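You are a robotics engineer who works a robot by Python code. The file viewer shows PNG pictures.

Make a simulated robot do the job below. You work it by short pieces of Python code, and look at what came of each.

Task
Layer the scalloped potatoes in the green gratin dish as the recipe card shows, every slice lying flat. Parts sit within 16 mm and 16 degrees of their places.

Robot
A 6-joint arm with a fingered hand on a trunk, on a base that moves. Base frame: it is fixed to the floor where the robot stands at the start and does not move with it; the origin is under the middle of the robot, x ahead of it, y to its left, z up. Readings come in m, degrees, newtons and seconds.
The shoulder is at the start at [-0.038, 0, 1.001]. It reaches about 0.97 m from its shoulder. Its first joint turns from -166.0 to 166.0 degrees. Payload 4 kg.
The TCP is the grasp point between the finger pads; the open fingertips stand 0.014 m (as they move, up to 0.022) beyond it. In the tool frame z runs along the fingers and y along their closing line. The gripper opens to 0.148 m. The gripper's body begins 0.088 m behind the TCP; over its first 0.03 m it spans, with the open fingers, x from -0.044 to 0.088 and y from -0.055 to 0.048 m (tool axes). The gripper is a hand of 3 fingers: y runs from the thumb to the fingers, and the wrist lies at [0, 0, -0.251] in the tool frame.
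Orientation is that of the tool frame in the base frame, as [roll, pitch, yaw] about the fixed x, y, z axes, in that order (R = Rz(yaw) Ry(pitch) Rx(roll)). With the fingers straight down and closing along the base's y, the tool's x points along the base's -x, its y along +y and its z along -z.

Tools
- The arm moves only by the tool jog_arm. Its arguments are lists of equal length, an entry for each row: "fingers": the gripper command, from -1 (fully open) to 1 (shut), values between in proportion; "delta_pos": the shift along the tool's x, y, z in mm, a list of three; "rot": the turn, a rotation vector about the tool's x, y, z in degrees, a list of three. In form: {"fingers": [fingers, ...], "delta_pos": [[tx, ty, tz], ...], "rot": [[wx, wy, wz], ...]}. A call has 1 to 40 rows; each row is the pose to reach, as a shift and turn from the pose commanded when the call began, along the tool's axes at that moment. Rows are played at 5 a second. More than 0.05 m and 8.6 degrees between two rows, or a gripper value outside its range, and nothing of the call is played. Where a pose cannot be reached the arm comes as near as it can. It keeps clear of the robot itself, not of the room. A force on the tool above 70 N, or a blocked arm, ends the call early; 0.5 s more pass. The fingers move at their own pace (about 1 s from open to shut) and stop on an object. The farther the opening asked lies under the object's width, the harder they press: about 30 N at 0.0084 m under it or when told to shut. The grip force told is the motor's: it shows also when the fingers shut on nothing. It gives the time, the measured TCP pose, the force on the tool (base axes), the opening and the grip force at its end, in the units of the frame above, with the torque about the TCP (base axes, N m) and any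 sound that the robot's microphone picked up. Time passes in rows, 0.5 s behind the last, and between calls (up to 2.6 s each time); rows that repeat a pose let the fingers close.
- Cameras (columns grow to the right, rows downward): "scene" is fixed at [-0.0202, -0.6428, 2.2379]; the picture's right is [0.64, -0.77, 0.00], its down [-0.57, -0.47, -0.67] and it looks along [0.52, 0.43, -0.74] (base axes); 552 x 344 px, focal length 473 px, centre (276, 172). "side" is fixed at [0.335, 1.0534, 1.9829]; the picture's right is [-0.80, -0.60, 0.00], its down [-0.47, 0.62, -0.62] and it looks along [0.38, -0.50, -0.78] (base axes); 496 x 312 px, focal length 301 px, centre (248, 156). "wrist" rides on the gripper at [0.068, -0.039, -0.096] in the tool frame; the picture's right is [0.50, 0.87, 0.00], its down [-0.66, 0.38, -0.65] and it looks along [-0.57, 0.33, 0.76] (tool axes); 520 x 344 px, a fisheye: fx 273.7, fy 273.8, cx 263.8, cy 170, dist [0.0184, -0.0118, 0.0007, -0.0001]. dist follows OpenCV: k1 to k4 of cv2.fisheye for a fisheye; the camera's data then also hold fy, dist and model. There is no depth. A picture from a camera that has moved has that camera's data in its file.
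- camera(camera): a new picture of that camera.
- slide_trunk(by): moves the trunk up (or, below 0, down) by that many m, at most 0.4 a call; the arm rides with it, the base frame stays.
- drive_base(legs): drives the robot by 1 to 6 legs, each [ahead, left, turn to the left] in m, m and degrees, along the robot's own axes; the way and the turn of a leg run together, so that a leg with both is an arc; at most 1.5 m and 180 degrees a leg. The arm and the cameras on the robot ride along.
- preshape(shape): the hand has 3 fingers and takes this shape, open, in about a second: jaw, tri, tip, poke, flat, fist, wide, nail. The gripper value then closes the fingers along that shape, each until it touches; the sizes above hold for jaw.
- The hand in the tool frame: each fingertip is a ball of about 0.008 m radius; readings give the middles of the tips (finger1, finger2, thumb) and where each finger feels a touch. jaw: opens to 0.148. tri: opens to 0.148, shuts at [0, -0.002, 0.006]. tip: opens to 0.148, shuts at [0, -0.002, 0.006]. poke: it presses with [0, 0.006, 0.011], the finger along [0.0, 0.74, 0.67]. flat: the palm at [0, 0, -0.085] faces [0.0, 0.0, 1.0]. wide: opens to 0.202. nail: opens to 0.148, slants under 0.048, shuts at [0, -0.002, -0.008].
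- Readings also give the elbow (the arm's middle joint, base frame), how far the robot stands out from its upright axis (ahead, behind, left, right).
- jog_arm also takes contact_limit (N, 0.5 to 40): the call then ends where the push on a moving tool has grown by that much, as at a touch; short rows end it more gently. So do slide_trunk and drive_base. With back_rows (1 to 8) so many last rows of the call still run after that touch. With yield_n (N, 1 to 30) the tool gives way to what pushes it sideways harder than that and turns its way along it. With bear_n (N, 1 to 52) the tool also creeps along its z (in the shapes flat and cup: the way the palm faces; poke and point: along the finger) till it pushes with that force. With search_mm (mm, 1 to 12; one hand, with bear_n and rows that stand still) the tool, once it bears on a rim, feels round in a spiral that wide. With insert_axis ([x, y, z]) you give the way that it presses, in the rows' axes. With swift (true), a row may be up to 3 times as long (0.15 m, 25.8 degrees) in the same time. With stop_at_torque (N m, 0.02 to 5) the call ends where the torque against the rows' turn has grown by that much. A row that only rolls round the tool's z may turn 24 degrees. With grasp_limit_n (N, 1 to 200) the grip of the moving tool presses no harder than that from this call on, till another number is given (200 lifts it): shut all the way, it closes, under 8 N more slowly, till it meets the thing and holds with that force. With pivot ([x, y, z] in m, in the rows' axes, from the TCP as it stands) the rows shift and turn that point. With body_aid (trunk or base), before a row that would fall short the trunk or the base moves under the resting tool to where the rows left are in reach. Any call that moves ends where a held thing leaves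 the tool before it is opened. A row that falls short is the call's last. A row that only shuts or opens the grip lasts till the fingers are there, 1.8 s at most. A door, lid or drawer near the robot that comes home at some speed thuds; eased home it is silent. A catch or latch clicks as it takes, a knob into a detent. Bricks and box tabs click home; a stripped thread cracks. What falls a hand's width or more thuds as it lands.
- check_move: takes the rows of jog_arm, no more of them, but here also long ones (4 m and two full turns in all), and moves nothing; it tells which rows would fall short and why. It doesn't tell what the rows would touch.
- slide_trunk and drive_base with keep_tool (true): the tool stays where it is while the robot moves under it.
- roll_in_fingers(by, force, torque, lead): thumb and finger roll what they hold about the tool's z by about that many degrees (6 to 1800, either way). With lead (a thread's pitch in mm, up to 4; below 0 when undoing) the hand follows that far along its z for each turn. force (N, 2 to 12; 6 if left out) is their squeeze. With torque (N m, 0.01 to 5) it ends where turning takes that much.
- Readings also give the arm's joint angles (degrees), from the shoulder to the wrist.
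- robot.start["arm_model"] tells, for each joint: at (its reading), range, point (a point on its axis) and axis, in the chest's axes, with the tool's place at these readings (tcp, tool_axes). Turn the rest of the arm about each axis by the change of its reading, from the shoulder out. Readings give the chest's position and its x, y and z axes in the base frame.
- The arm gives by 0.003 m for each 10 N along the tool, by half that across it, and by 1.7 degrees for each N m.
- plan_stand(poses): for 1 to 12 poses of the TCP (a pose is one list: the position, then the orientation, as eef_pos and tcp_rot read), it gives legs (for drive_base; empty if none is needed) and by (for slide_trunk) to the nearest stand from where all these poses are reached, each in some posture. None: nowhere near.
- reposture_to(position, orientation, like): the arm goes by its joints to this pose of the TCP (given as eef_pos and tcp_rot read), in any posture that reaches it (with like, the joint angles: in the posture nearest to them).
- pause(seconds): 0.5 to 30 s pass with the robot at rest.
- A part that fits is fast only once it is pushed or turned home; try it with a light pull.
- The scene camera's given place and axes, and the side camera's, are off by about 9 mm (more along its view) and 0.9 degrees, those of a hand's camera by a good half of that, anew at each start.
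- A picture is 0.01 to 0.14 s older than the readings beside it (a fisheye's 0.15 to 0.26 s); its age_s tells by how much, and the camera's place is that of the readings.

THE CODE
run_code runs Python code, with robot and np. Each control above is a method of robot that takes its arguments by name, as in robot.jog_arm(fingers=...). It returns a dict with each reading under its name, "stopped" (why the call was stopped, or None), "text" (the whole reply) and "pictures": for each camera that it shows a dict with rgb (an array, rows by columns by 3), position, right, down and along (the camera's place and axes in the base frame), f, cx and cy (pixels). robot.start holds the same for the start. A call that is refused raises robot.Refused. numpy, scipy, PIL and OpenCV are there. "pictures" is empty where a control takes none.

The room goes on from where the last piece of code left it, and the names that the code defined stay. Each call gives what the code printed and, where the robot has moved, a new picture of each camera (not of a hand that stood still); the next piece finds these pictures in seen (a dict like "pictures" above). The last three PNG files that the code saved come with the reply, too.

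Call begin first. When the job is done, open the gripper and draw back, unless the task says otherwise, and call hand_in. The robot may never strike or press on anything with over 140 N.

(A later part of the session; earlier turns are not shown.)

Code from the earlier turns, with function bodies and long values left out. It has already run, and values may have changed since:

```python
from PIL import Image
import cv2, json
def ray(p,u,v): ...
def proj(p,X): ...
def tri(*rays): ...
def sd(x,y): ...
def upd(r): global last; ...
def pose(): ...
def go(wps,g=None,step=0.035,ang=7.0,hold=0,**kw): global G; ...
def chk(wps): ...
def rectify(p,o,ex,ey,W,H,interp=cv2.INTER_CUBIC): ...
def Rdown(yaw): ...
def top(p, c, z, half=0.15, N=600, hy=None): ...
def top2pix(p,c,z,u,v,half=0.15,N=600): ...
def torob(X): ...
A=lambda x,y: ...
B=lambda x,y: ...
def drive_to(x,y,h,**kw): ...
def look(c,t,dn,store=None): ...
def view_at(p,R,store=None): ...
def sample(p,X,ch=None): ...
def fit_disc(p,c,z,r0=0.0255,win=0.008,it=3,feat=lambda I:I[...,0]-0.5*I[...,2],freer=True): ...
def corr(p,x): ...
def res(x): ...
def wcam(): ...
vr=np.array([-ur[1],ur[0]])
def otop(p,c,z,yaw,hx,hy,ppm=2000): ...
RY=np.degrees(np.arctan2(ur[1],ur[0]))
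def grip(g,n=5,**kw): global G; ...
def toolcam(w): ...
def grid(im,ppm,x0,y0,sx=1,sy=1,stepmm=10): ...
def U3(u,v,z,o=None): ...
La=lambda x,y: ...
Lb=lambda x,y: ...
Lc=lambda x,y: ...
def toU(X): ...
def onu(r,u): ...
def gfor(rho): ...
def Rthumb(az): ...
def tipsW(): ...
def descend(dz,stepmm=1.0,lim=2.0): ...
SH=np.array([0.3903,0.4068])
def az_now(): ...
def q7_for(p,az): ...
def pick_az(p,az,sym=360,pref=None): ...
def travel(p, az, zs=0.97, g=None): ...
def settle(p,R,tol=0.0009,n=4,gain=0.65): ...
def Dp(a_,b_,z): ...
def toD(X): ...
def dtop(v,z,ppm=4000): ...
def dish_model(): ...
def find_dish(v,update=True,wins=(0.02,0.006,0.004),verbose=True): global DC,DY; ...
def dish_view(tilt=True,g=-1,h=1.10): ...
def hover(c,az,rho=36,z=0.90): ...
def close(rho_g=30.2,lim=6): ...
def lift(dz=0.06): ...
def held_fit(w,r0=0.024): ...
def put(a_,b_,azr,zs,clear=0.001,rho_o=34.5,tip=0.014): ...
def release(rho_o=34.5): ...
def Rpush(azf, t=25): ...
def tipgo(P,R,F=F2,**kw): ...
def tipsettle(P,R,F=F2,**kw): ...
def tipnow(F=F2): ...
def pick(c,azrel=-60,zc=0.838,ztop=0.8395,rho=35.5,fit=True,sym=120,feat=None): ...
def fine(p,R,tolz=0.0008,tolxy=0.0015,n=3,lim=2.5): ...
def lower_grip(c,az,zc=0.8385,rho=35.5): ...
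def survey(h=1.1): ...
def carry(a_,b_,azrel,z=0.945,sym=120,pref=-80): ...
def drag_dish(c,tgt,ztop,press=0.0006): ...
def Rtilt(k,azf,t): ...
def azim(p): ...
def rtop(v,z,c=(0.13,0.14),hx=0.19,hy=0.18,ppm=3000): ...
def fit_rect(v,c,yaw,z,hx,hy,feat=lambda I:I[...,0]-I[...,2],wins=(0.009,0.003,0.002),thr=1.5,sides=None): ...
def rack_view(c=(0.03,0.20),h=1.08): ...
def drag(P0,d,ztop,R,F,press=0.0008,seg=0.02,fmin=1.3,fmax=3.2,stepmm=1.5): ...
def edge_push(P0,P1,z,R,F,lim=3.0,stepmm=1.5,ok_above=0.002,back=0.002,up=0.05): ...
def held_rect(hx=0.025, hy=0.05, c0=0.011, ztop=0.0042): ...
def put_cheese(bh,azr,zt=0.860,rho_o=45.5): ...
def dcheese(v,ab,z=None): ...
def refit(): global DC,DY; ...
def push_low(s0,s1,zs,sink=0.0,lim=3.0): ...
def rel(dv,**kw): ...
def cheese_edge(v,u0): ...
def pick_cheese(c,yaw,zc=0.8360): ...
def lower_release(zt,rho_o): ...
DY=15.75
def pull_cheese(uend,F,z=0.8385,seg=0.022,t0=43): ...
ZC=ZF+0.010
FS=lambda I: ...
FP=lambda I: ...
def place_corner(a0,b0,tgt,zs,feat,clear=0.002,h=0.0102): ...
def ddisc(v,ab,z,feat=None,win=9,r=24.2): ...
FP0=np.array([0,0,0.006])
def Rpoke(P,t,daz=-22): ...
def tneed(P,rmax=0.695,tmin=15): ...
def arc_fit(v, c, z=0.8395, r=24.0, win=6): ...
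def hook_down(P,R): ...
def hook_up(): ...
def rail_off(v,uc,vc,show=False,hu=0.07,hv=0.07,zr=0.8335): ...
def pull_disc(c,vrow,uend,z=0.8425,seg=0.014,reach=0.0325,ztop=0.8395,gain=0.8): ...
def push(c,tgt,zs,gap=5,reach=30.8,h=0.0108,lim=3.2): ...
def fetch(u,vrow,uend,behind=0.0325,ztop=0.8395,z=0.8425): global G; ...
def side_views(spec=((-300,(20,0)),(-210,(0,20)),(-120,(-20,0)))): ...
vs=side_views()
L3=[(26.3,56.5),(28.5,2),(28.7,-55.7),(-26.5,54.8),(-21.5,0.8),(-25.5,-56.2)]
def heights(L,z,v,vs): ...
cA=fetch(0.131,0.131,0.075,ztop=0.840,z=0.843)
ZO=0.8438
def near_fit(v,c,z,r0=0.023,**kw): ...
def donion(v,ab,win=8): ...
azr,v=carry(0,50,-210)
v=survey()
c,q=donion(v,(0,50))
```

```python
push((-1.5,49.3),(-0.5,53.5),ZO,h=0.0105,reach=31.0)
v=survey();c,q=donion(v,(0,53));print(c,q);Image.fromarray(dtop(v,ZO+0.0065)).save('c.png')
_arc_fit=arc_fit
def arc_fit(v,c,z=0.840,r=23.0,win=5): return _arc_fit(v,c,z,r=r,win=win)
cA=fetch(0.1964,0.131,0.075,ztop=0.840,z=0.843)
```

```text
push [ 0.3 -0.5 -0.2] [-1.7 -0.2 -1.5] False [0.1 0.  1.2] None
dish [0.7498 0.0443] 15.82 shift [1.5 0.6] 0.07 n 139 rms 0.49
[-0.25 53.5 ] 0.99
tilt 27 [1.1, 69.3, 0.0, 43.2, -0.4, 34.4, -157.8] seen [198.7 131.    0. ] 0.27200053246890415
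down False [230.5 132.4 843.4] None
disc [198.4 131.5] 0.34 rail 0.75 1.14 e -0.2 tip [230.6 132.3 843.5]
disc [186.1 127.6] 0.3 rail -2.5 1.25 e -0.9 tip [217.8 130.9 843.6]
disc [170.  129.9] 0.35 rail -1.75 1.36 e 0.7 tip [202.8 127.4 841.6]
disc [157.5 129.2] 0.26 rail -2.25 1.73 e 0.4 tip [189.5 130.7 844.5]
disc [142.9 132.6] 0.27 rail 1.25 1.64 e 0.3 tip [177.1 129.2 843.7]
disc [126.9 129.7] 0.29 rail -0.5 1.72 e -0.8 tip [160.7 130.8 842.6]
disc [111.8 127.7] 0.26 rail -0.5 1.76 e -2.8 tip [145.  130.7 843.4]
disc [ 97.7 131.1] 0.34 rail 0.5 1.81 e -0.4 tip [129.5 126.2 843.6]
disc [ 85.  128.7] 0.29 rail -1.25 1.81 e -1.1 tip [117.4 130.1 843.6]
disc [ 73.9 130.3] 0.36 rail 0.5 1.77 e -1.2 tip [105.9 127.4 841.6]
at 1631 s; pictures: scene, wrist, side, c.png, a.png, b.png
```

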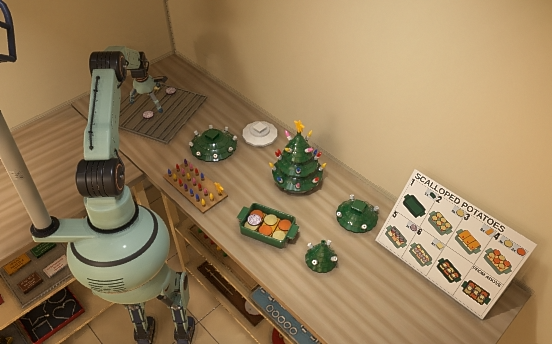

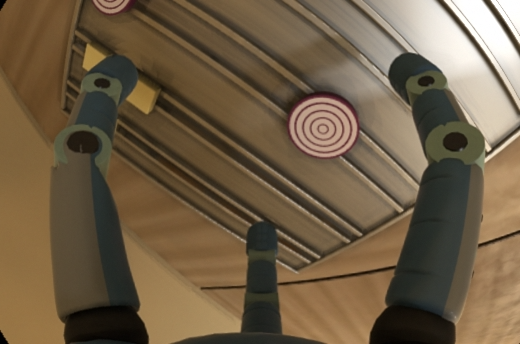

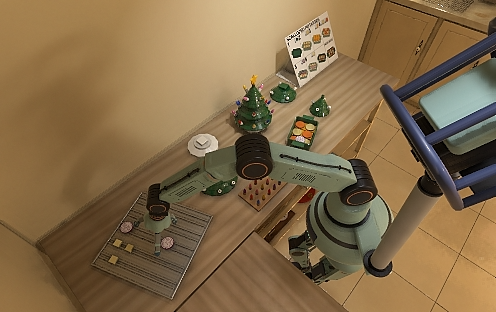

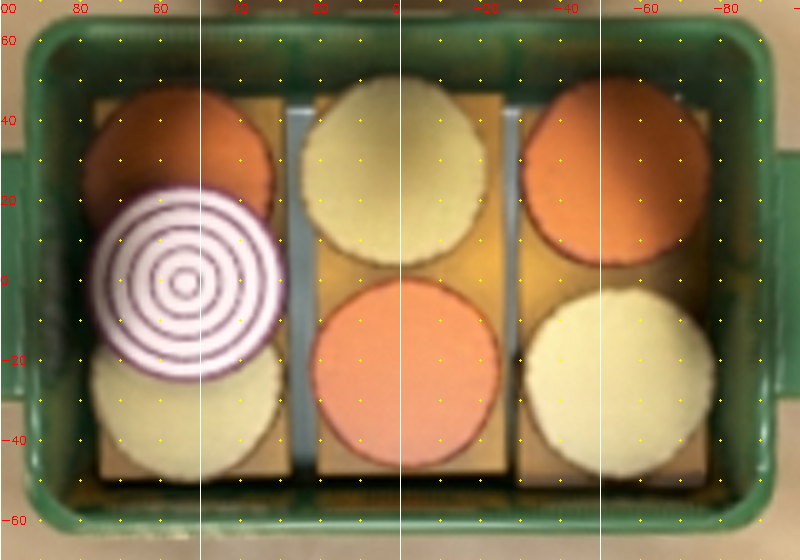

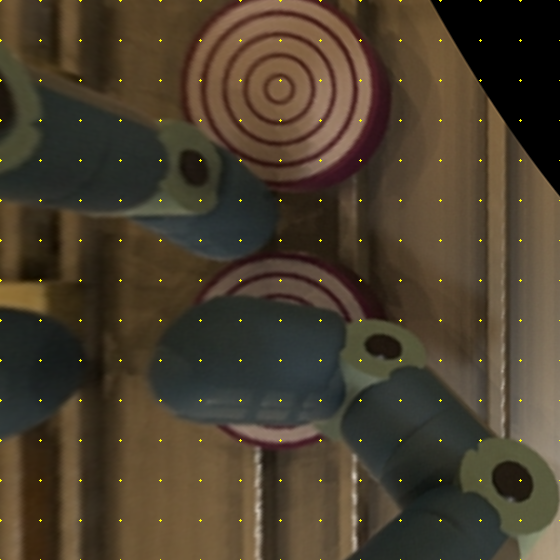

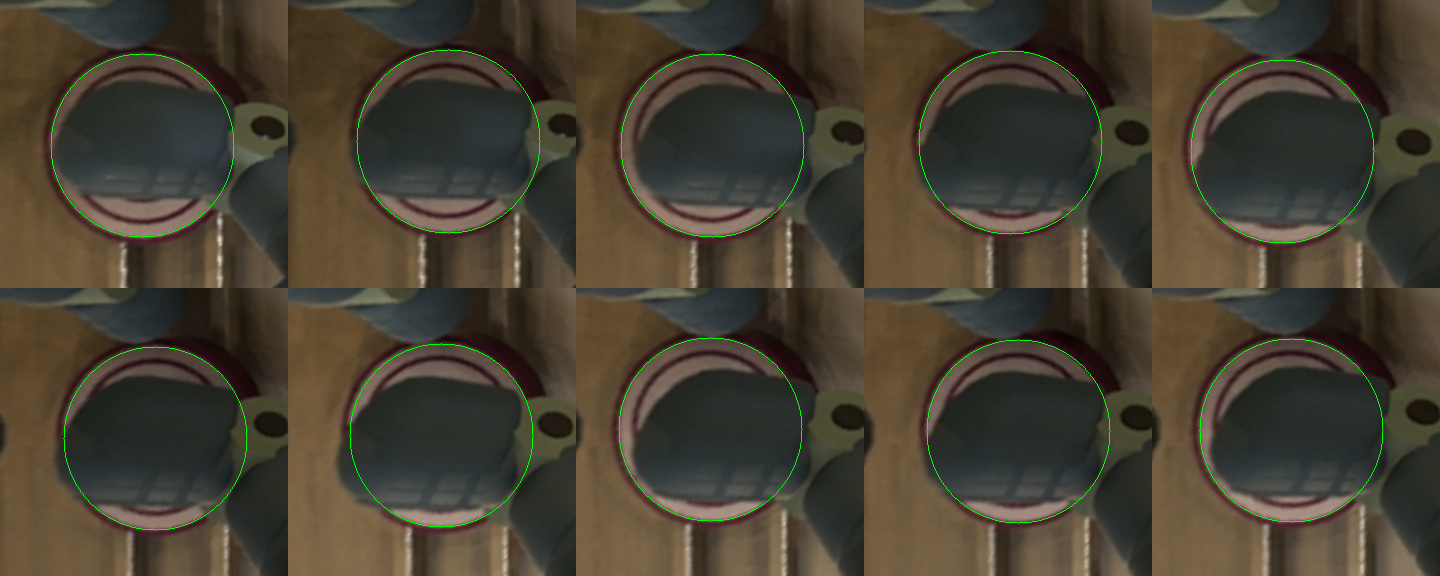

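```python
DC=np.array([0.7488,0.0434]);DY=15.72
pick(cA+vr*0.0005,zc=0.838,ztop=0.840,rho=36)
azr,v=carry(0,-48,-150)
assert put(0,-48,azr,ZO,0.0025,rho_o=34.3)
v=survey();c,q=donion(v,(0,-48));print(c,q);Image.fromarray(dtop(v,ZO+0.0065)).save('b.png')
assert q>0.8
push(c,(0,-53.5),ZO,h=0.0105,reach=31.0)
v=survey();print(donion(v,(0,-53)),donion(v,(0,53)));Image.fromarray(dtop(v,ZO+0.0065)).save('a.png')
```

```text
seen (array([-0.1, -0.4]), np.float64(1.0))
down [ 0.6  0.2 -0.1] False [ 0.2 -0.3 -0.3] None
closed 0.048 6.4 [[0.0209, 0.0124, 0.0051], [-0.0215, 0.0129, 0.0049], [0.0005, -0.0243, 0.0053]] [-0.03, 0.17, 0.15] [0.8778, 0.8679, 0.8438]
lifted None None 0.048 6.2 [[0.0211, 0.0126, 0.005], [-0.0222, 0.012, 0.0057], [-0.0003, -0.0255, 0.0045]]
dish [0.7471 0.0444] 14.93 shift [-1.4  1.4] -0.79 n 39 rms 0.45
carry 0.0476 5.6
put [ 1.  -0.5  0.4] False [ -2.4 -50.1] -0.0007 [[0.0218, 0.0122, 0.0052], [-0.0224, 0.0132, 0.0075], [0.0002, -0.0249, 0.0049]]
open 0.0524 [[0.0277, 0.0124, 0.0135], [-0.0499, 0.0198, -0.0106], [0.0007, -0.0329, 0.0122]] [-0.48, 0.57, 1.28]
dish [0.747  0.0432] 15.73 shift [-1.8  0.3] 0.01 n 127 rms 0.37
[ -3.5 -49.5] 0.97
push [-1.9  1.   0.7] [ 1.  -0.9  0.4] False [0.  1.3 0.9] None
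dish [0.7498 0.0438] 15.82 shift [1.1 0.2] 0.1 n 145 rms 0.4
(array([ -0.25, -54.5 ]), 0.97) (array([ 0.  , 53.25]), 0.98)
at 1677 s; pictures: scene, wrist, side, b.png, a.png
```

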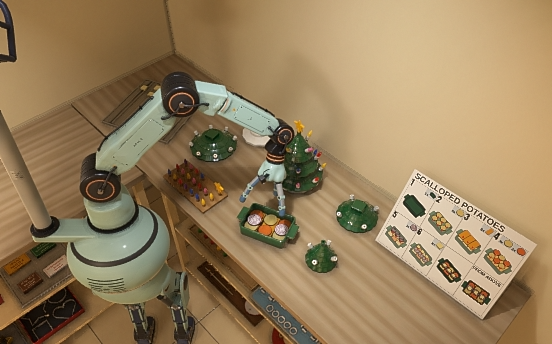

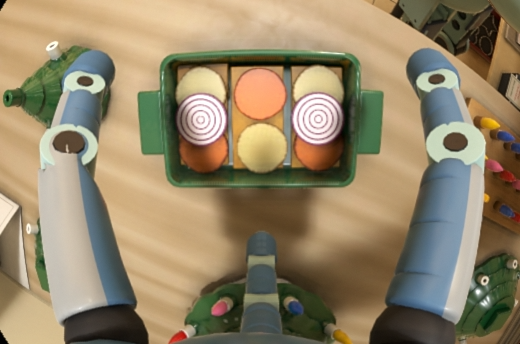

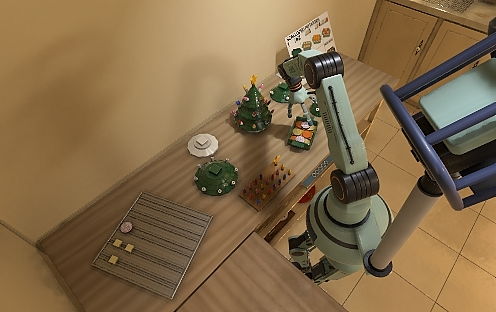

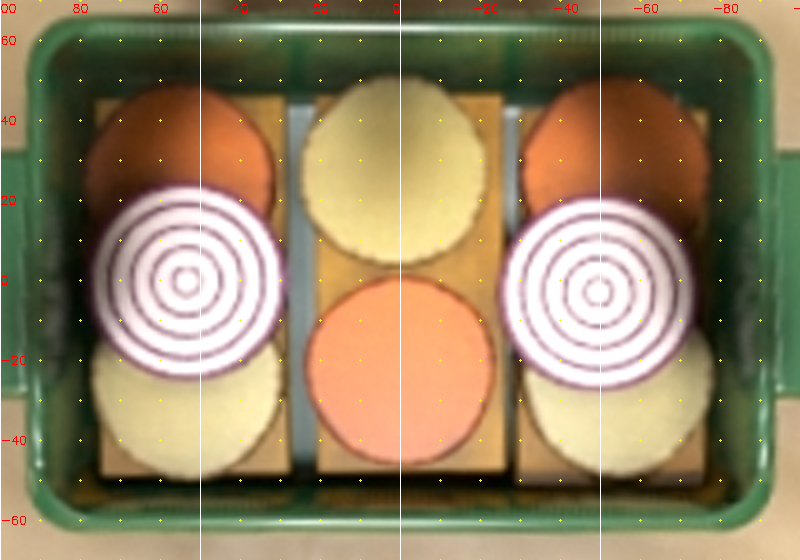

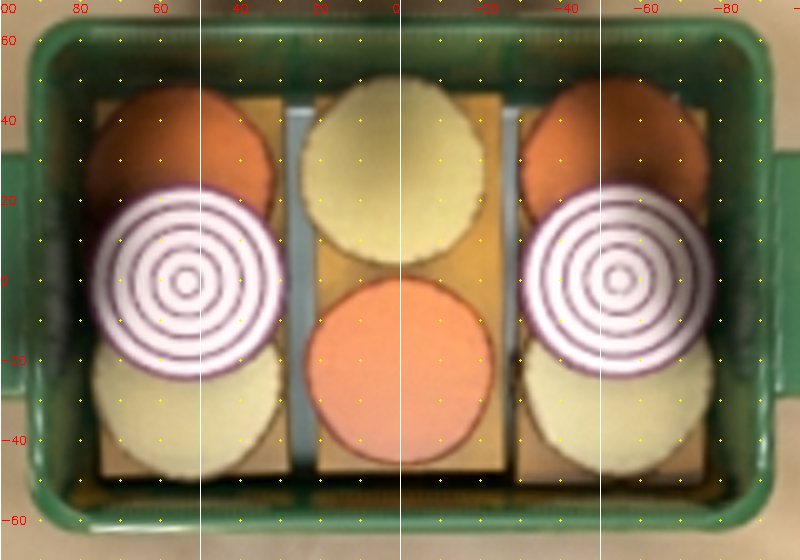

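```python
def knuckles(P,R):
    out=[]
    for sx in (1,-1):
        e=np.array([sx*0.866,0.5,0])
        for r_,z_ in ((0.0185,-0.032),(0.038,-0.025),(0.0515,-0.0355),(0.065,-0.046)):
            out.append(toU(P+R.apply(e*r_+[0,0,z_]-FP0)))
    return np.array(out)
for nm,P in [('onion',U3(0.296,0.131,0.843)),('b1',U3(0.226,0.199,0.843)),('b2',U3(0.281,0.199,0.843)),('b3',U3(0.257,0.258,0.843))]:
    for rmax in (0.695,0.708):
        t=tneed(P,rmax);R=Rpoke(P,t);print(nm,round(np.linalg.norm(P[:2]-SH),3),round(t,1));print(knuckles(P,R)[[1,3,5,7]].tolist())
        if rmax>0.7:
            az0=az_now();print(robot.plan_stand(poses=[[*map(float,P-R.apply(FP0)),*map(float,R.as_euler('xyz',degrees=True))]])['text'].replace('\n',' '))
v=rack_view(c=(0.17,0.2),h=1.05)
Image.fromarray(rtop(v,0.8425,c=(0.23,0.2),hx=0.09,hy=0.11,ppm=5000)).save('a.png')
```

```text
onion 0.875 44.5
[[263.8, 94.1, 844.2], [241.6, 68.1, 844.2], [259.0, 157.4, 861.4], [233.4, 176.4, 873.8]]
onion 0.875 40.5
[[263.9, 94.1, 847.1], [241.8, 68.1, 849.2], [260.2, 157.8, 863.1], [235.4, 177.1, 876.6]]
legs: None by: None
b1 0.838 33.7
[[198.7, 159.3, 852.1], [179.8, 131.3, 857.8], [189.9, 223.1, 865.8], [164.7, 240.4, 881.2]]
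b1 0.838 30.3
[[199.3, 159.6, 854.6], [180.7, 131.8, 862.0], [191.1, 223.7, 867.1], [166.8, 241.5, 883.3]]
legs: None by: None
b2 0.887 48.4
[[251.8, 159.7, 841.2], [231.7, 132.0, 839.2], [240.9, 221.9, 859.6], [213.2, 238.5, 870.7]]
b2 0.887 44.2
[[251.7, 159.7, 844.3], [231.6, 132.0, 844.5], [242.1, 222.5, 861.5], [215.1, 239.4, 873.9]]
legs: None by: None
b3 0.893 50.3
[[230.7, 216.7, 839.8], [212.7, 187.8, 836.9], [215.0, 277.8, 858.8], [185.8, 292.2, 869.3]]
b3 0.893 45.9
[[230.6, 216.7, 843.1], [212.5, 187.7, 842.4], [216.1, 278.4, 860.8], [187.6, 293.2, 872.7]]
legs: None by: None
at 1684 s; pictures: scene, wrist, side, a.png
```

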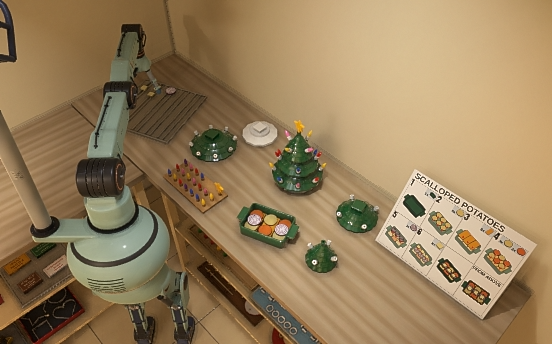

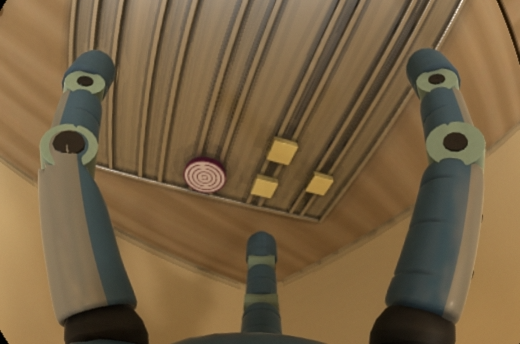

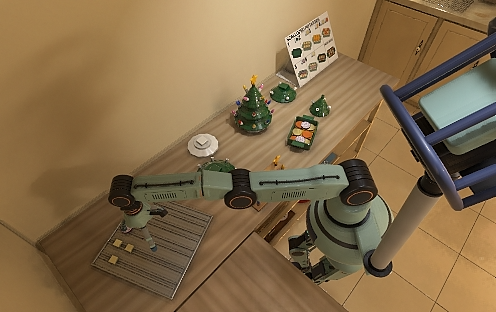

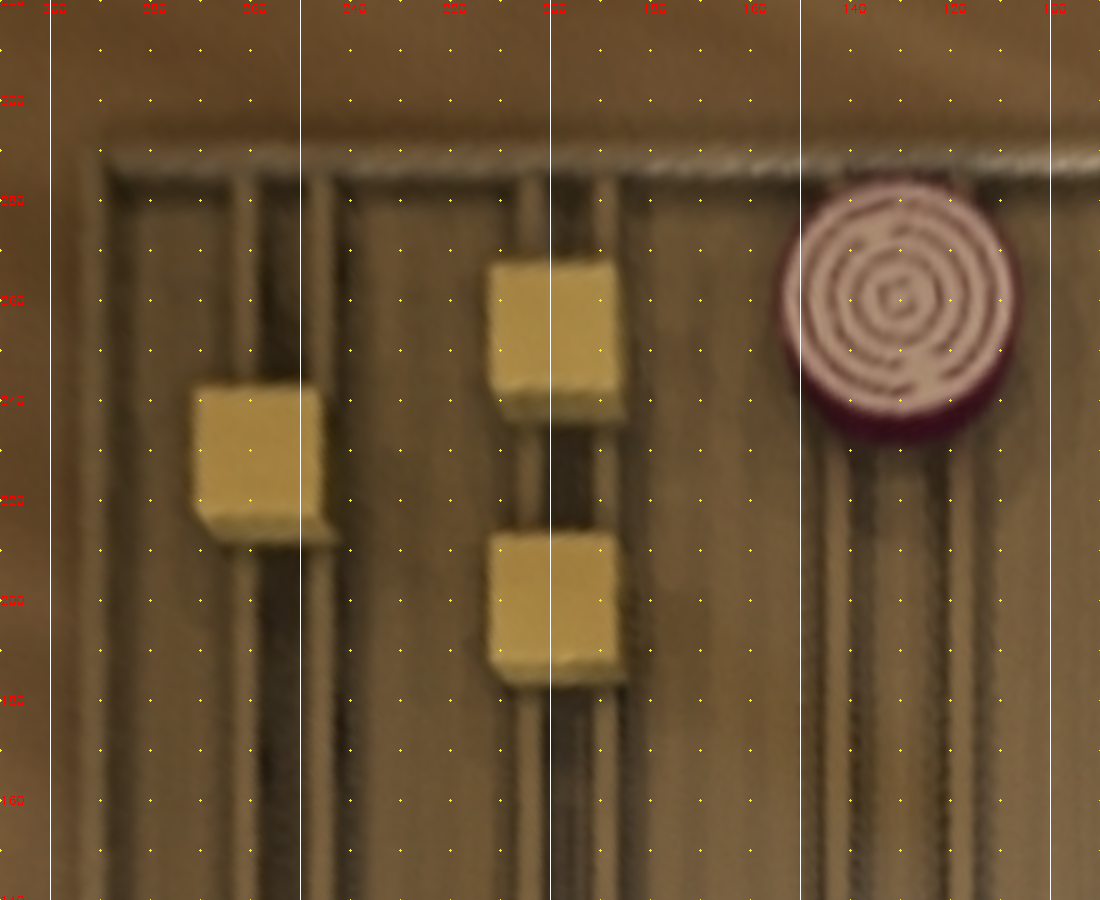

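```python
P=U3(0.296,0.131,0.843)
travel(U3(0.08,0.1,0.97),azim(P)-22,g=-1);upd(robot.preshape(shape='poke'));G=-1
for nm,P in [('onion',U3(0.296,0.131,0.843)),('b3',U3(0.256,0.258,0.844))]:
    for rmax in (0.695,0.702,0.708,0.713):
        t=tneed(P,rmax);R=Rpoke(P,t,-11);print(nm,rmax,round(t,1),knuckles(P,R)[[1,3,5,7],2],chk([(P+[0,0,0.05]-R.apply(FP0),R),(P-R.apply(FP0),R)])[:230].replace('\n',' | '))
```

```text
onion 0.695 44.5 [847.7 850.3 856.5 865.3] every row is in reach | fingertips at the last pose, as now bent (base frame): [[1.073, 0.9, 0.861], [1.058, 0.928, 0.864], [1.088, 0.93, 0.841]]
onion 0.702 42.3 [849.1 852.8 857.6 867.2] every row is in reach | fingertips at the last pose, as now bent (base frame): [[1.073, 0.901, 0.862], [1.059, 0.928, 0.865], [1.088, 0.93, 0.842]]
onion 0.708 40.5 [850.4 854.8 858.5 868.8] every row is in reach | fingertips at the last pose, as now bent (base frame): [[1.074, 0.901, 0.863], [1.06, 0.929, 0.866], [1.088, 0.93, 0.842]]
onion 0.713 39.1 [851.4 856.5 859.3 870. ] every row is in reach | fingertips at the last pose, as now bent (base frame): [[1.074, 0.901, 0.864], [1.06, 0.929, 0.867], [1.088, 0.93, 0.842]]
b3 0.695 50.0 [844.9 844.8 854.5 861.3] every row is in reach | fingertips at the last pose, as now bent (base frame): [[1.003, 1.008, 0.859], [0.984, 1.032, 0.863], [1.015, 1.041, 0.842]]
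b3 0.702 47.6 [846.5 847.6 855.8 863.4] every row is in reach | fingertips at the last pose, as now bent (base frame): [[1.003, 1.008, 0.86], [0.985, 1.033, 0.864], [1.014, 1.041, 0.843]]
b3 0.708 45.6 [847.8 849.9 856.8 865.2] every row is in reach | fingertips at the last pose, as now bent (base frame): [[1.003, 1.008, 0.861], [0.985, 1.033, 0.865], [1.014, 1.041, 0.843]]
b3 0.713 44.1 [848.9 851.7 857.7 866.6] every row is in reach | fingertips at the last pose, as now bent (base frame): [[1.004, 1.009, 0.862], [0.986, 1.034, 0.866], [1.014, 1.041, 0.843]]
at 1689 s; pictures: scene, wrist, side
```

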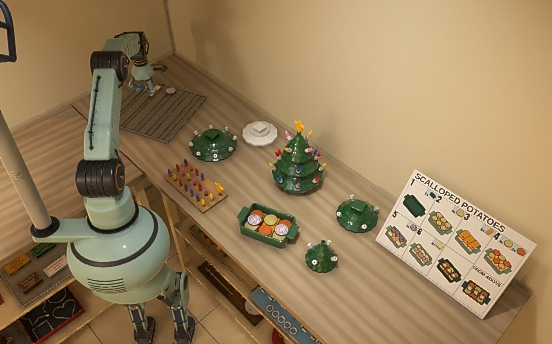

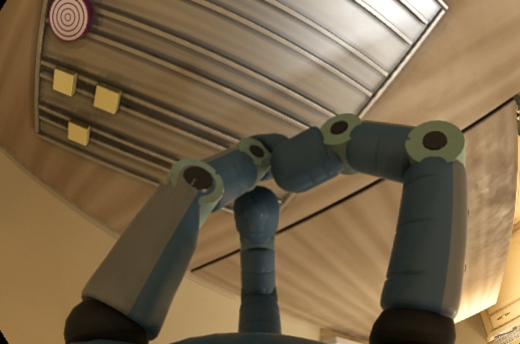

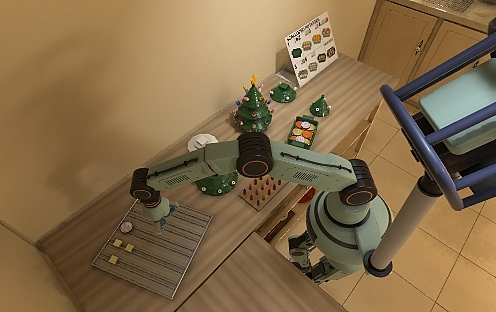

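```python
_Rpoke=Rpoke;_tneed=tneed
def Rpoke(P,t,daz=-12): return _Rpoke(P,t,daz)
def tneed(P,rmax=0.705,tmin=15): return _tneed(P,rmax,tmin)
cA=fetch(0.2618,0.131,0.075,behind=0.034,ztop=0.840,z=0.843)
```

```text
tilt 41 [2.9, 77.0, 0.0, 32.6, 0.3, 23.2, -168.1] seen [263.3 129.7   0. ] 0.2832998294961274
down False [296.6 132.1 843.2] None
disc [261.6 128.7] 0.34 rail -1.75 1.25 e -0.6 tip [296.7 132.2 843.6]
disc [246.6 129.9] 0.28 rail -2.25 1.0 e 1.2 tip [278.4 127.6 842.9]
disc [234.2 133. ] 0.39 rail -0.25 1.22 e 2.3 tip [267.1 129.7 844.2]
disc [220.5 128.8] 0.34 rail -2.75 1.71 e 0.5 tip [251.5 135.  843.4]
disc [206.7 130.1] 0.35 rail -1.75 1.56 e 0.8 tip [240.5 128.6 842.3]
disc [190.8 131.1] 0.35 rail -1.0 1.17 e 1.1 tip [223.8 130.1 844.1]
disc [176.6 130.2] 0.39 rail -0.75 1.43 e -0.1 tip [208.6 132.3 841. ]
disc [165.2 130. ] 0.36 rail -0.5 1.65 e -0.5 tip [197.2 129.6 843.3]
disc [150.2 130.9] 0.36 rail 0.25 1.66 e -0.3 tip [183.6 130.8 842.3]
disc [135.4 129.3] 0.35 rail -1.5 1.62 e -0.2 tip [168.6 129.9 843.4]
disc [120.2 130.4] 0.35 rail -0.5 1.61 e -0.1 tip [152.6 128.7 844.3]
disc [107.3 129.4] 0.36 rail -1.75 1.91 e 0.2 tip [140.7 130.9 841.3]
disc [ 90.4 131.4] 0.34 rail 0.0 1.82 e 0.4 tip [123.4 129.9 842.9]
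disc [ 76.2 130.8] 0.36 rail -1.25 1.88 e 1.0 tip [110.5 132.9 842.4]
at 1755 s; pictures: scene, wrist, side, a.png, b.png
```

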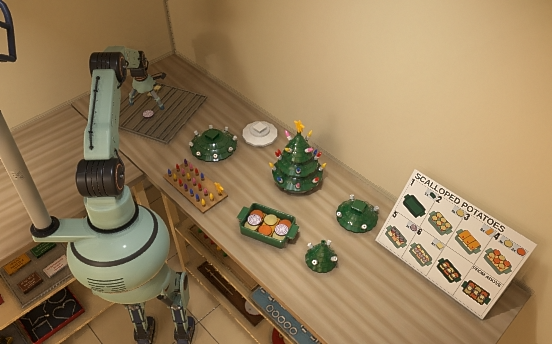

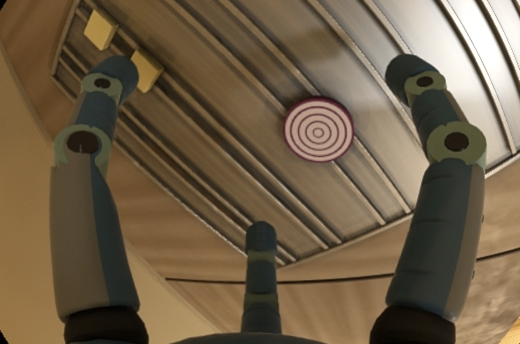

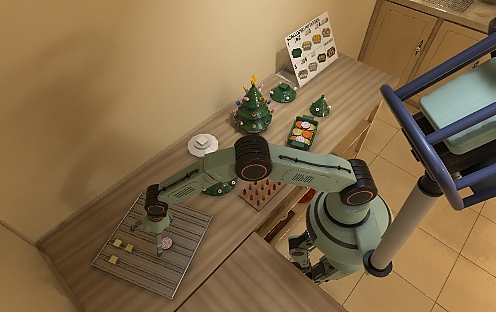

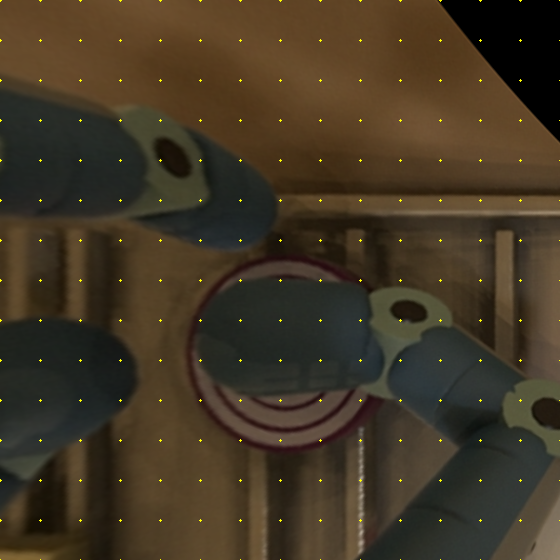

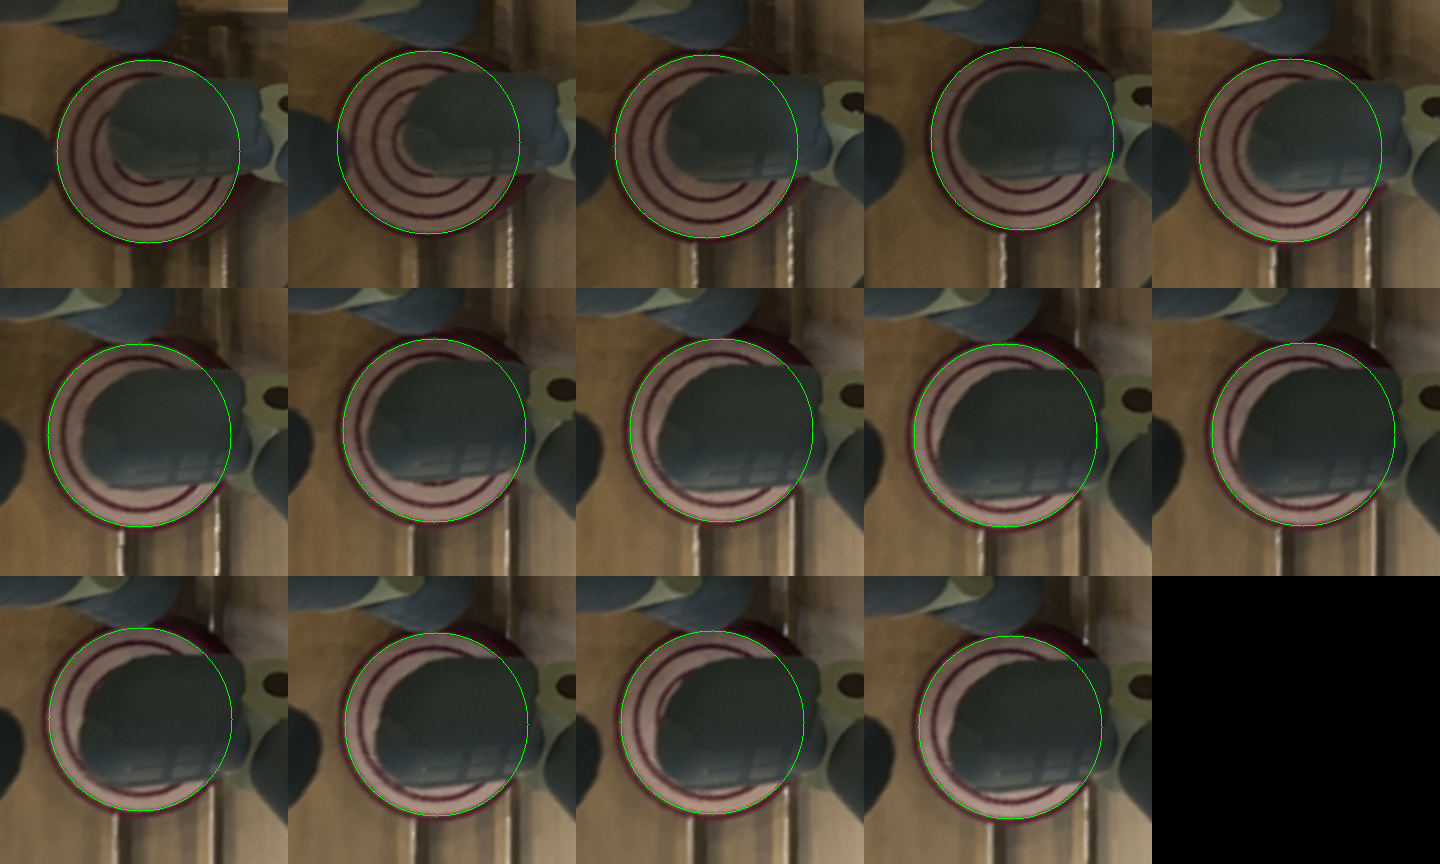

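```python
pick(cA+vr*0.001,zc=0.838,ztop=0.840,rho=36)
azr,v=carry(0,-0.5,-120);R=Rthumb(DY+azr)
go([(Dp(0,-0.5,0.888),R)],step=0.02,hold=1);settle(Dp(0,-0.5,0.884),R);upd(robot.pause(seconds=0.5));v=wcam()
l_,r_=donion(v,(0,53.3),5),donion(v,(0,-54.5),5);print(l_,r_,toD(pose()[0]));Image.fromarray(dtop(v,ZO+0.0065)).save('b.png')
m=(l_[0]+r_[0])/2;assert np.linalg.norm(m)<4.5
assert put(m[0]*0.5+0.5,m[1],azr,ZO+0.0065,0.0025,rho_o=34.0)
v=survey();print([donion(v,(0,b_)) for b_ in (53,0,-53)]);Image.fromarray(dtop(v,ZO+0.0065)).save('a.png')
```

```text
seen (array([0.7, 0.7]), np.float64(1.0))
down [-1.9  0.7 -0.5] False [ 0.4 -0.   0.7] None
closed 0.0466 6.3 [[0.0209, 0.0118, 0.0052], [-0.0218, 0.0124, 0.0052], [-0.001, -0.0243, 0.0051]] [0.07, 0.0, -0.11] [0.8805, 0.8702, 0.8446]
lifted None None 0.0468 5.7 [[0.0207, 0.0113, 0.0052], [-0.0234, 0.0121, 0.0051], [-0.0009, -0.0246, 0.0062]]
dish [0.7462 0.0447] 18.61 shift [-2.1  2. ] 2.89 n 51 rms 1.24
carry 0.0468 6.6
(array([-3.5, 48.3]), 0.71) (array([ -2.5, -49.5]), 0.69) [-0.5383  0.671 ]
put [-0.2  0.4  2.1] False [-0.3  0.6] 0.0025 [[0.021, 0.011, 0.0054], [-0.0229, 0.0117, 0.0059], [-0.0009, -0.0248, 0.0066]]
open 0.0523 None [0.02, 0.0, -0.08]
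dish [0.7489 0.0438] 15.73 shift [0.2 0.4] 0.01 n 142 rms 0.5
[(array([-0.25, 53.75]), 0.98), (array([ 0.75, -2.75]), 0.95), (array([  0.25, -55.  ]), 0.98)]
at 1795 s; pictures: scene, wrist, side, b.png, a.png
```

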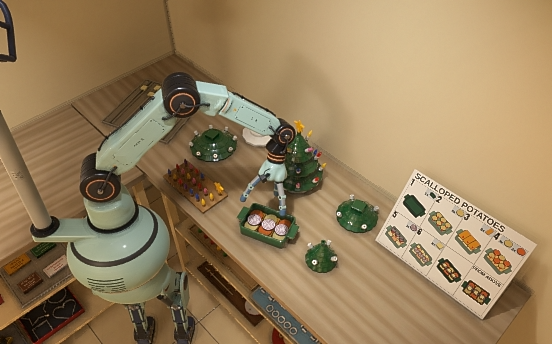

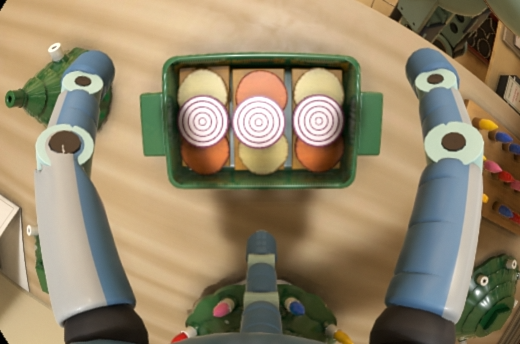

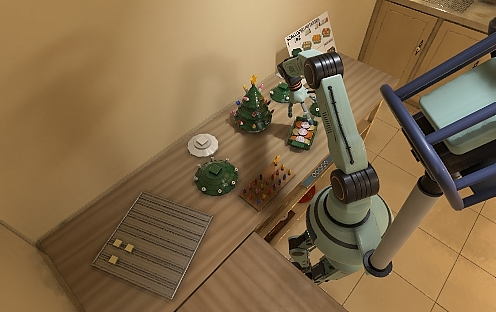

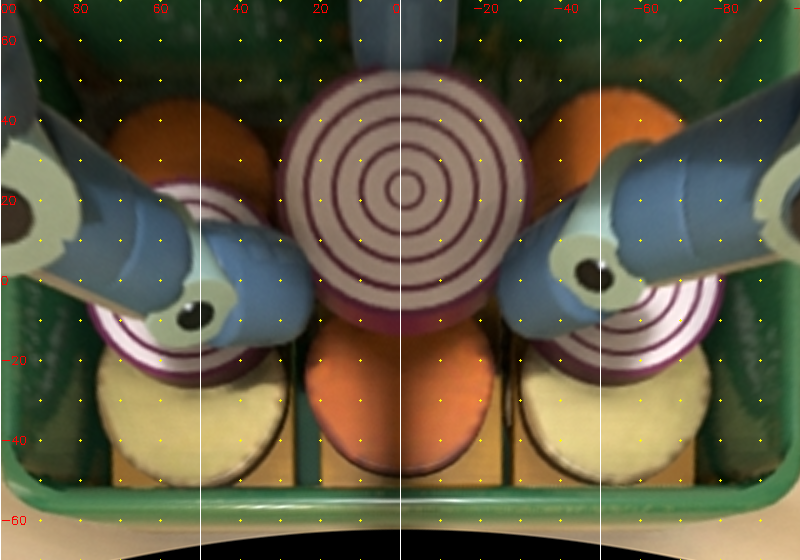

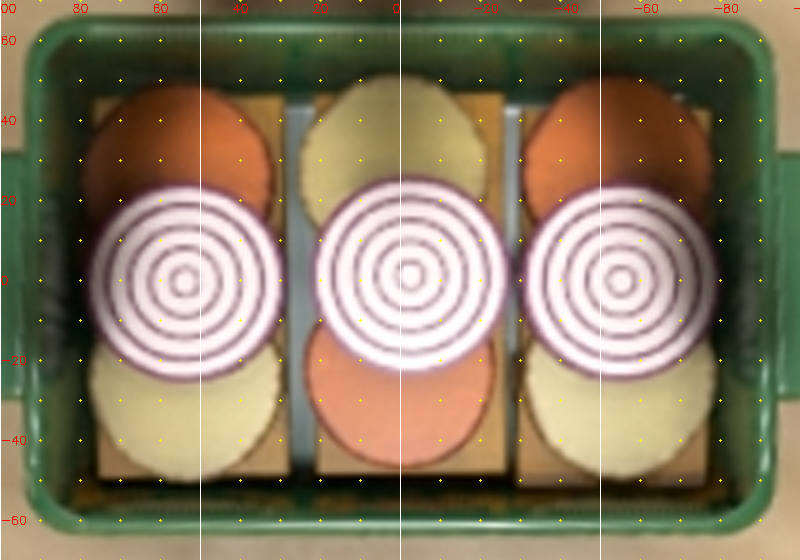

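```python
ZB=0.8425;ZR=0.8335;HB=0.013
def box_fit(v,c,th,ztop=ZB,zbot=ZR,win=5.0,twin=12,yaw0=None):
    yaw0=RY if yaw0 is None else yaw0
    ppm=5;half=32;im=otop(v,c,ztop,yaw0,half/1000,half/1000,ppm*1000).astype(np.float32)
    u0=np.array([np.cos(np.radians(yaw0)),np.sin(np.radians(yaw0))]);v0=np.array([-u0[1],u0[0]])
    R_,G_,B_=im[...,0],im[...,1],im[...,2]
    fing=((R_<G_*1.04)|(im.sum(2)<5)).astype(np.uint8);fing=cv2.dilate(cv2.morphologyEx(fing,cv2.MORPH_OPEN,np.ones((9,9),np.uint8)),np.ones((13,13),np.uint8))
    L=np.log(np.maximum(cv2.GaussianBlur(G_-B_+0.15*G_,(0,0),2.0),0)+10)
    gu=-cv2.Sobel(L,cv2.CV_32F,0,1)*(1-fing);gv=-cv2.Sobel(L,cv2.CV_32F,1,0)*(1-fing)
    cam=v['position'];cc=np.array([(cam[:2]-c[:2])@u0,(cam[:2]-c[:2])@v0])*1000;k=(cam[2]-ztop)/(cam[2]-zbot)
    off=np.arange(-win,win+.01,0.33);DA,DB=np.meshgrid(off,off,indexing='ij');best=(-9,)
    ts=np.linspace(-12,12,17)
    for t in th+np.arange(-twin,twin+.01,1.0):
        a_=np.radians(t);Rm=np.array([[np.cos(a_),-np.sin(a_)],[np.sin(a_),np.cos(a_)]]);P=[];N=[];K=[]
        for n in ([1,0],[0,1],[-1,0],[0,-1]):
            n=Rm@np.array(n,float);tt=np.array([-n[1],n[0]]);facing=(cc-n*HB*1000)@n>0
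            for s_ in ts: P.append(n*HB*1000+tt*s_);N.append(n);K.append(k if facing else 1.0)
        P=np.array(P);N=np.array(N);K=np.array(K)
        pu=cc[0]+(DA[...,None]+P[:,0]-cc[0])*K;pv=cc[1]+(DB[...,None]+P[:,1]-cc[1])*K
        py=np.clip(np.round((half-pu)*ppm-0.5).astype(int),0,2*half*ppm-1);px=np.clip(np.round((half-pv)*ppm-0.5).astype(int),0,2*half*ppm-1)
        S=np.clip(-(gu[py,px]*N[:,0]+gv[py,px]*N[:,1]),-0.3,0.6).mean(-1);i=np.unravel_index(S.argmax(),S.shape)
        if S[i]>best[0]: best=(float(S[i]),DA[i],DB[i],t,px[i],py[i])
    out=im.astype(np.uint8).copy()
    for x_,y_ in zip(best[4],best[5]): cv2.circle(out,(int(x_),int(y_)),1,(0,255,0),-1)
    return np.array(c[:2])+(best[1]*u0+best[2]*v0)/1000,best[3],best[0],out
def hook_hover(P,vtrav=0.1):
    global G
    travel(U3(0.06,vtrav,0.97),azim(P)-22,g=-1)
    upd(robot.preshape(shape='poke'));G=-1
    R=Rpoke(P,tneed(P));t=chk([(P+[0,0,0.05]-R.apply(FP0),R),(P-R.apply(FP0),R)])
    if 'every row' not in t: raise RuntimeError(t)
    tipgo([P+[0,0,0.05]],R,FP0,step=0.03);upd(robot.pause(seconds=0.5));v1=wcam()
    tipgo([P+[0,0,0.018]],R,FP0,step=0.015,hold=1);tipsettle(P+[0,0,0.014],R,FP0);upd(robot.pause(seconds=0.5))
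    return R,v1,wcam()
P=U3(0.2005+0.0265,0.1993,0.8435);R,v1,v2=hook_hover(P);ims=[]
for w_ in (v1,v2):
    for u in (0.2005,0.255):
        c,th,sc_,im=box_fit(w_,U3(u,0.1993,0),0);print(toU(np.r_[c,0]),th,round(sc_,2));ims.append(im)
print(rail_off(v2,0.2,0.21),toU(tipnow(FP0)))
Image.fromarray(np.hstack(ims)).save('a.png')
```

```text
[204.4 199.6   0. ] 2.0 0.19
[258.9 199.9   0. ] 1.0 0.47
[201.4 200.9   0. ] -1.0 0.12
[255.9 200.9   0. ] 0.0 0.45
(np.float64(0.75), np.float64(1.8840522262160306)) [227.3 199.6 858.2]
at 1809 s; pictures: scene, wrist, side, a.png
```

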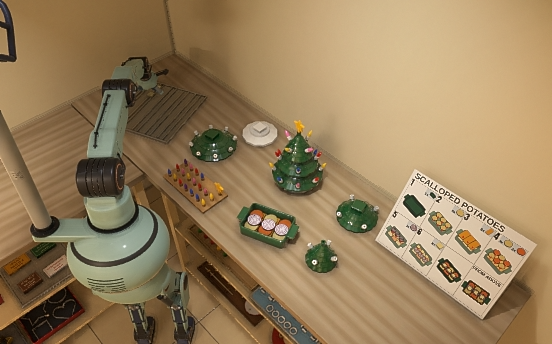

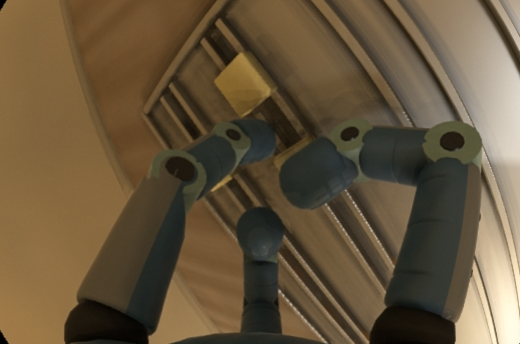

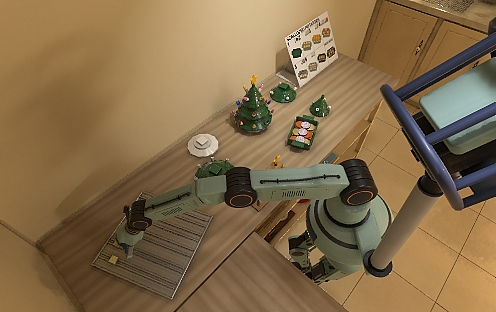

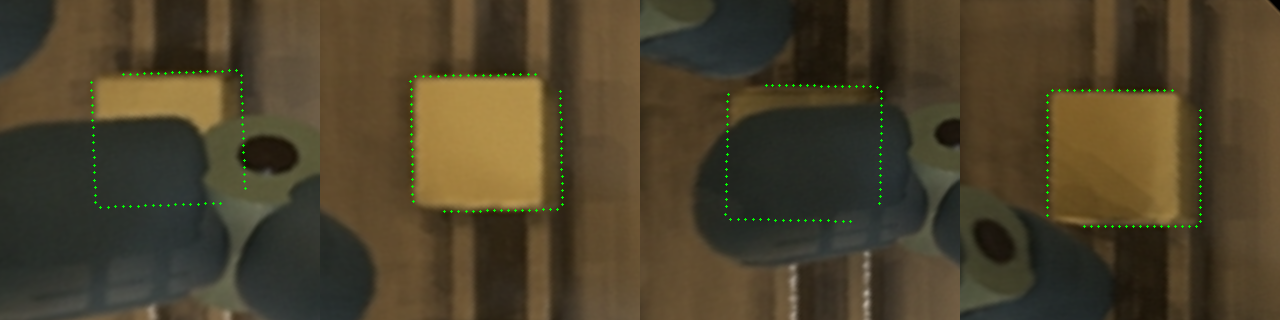

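```python
P=U3(0.2014+0.0245,0.2005,0.8435);dz=hook_down(P,R);upd(robot.pause(seconds=0.5));v=wcam();ims=[]
for u in (0.2014,0.256):
    c,th,sc_,im=box_fit(v,U3(u,0.2005,0),0);print(toU(np.r_[c,0]),th,round(sc_,2));ims.append(im)
print(rail_off(v,0.2,0.21),toU(tipnow(FP0)))
Image.fromarray(np.hstack(ims)).resize((1280,640),Image.BICUBIC).save('a.png')
```

```text
down False [223.1 201.6 844.1] None
[202.7 200.1   0. ] 0.0 0.1
[256.9 201.4   0. ] 0.0 0.38
(np.float64(0.5), np.float64(1.8780160973209283)) [223.2 201.7 844.1]
at 1814 s; pictures: scene, wrist, side, a.png
```

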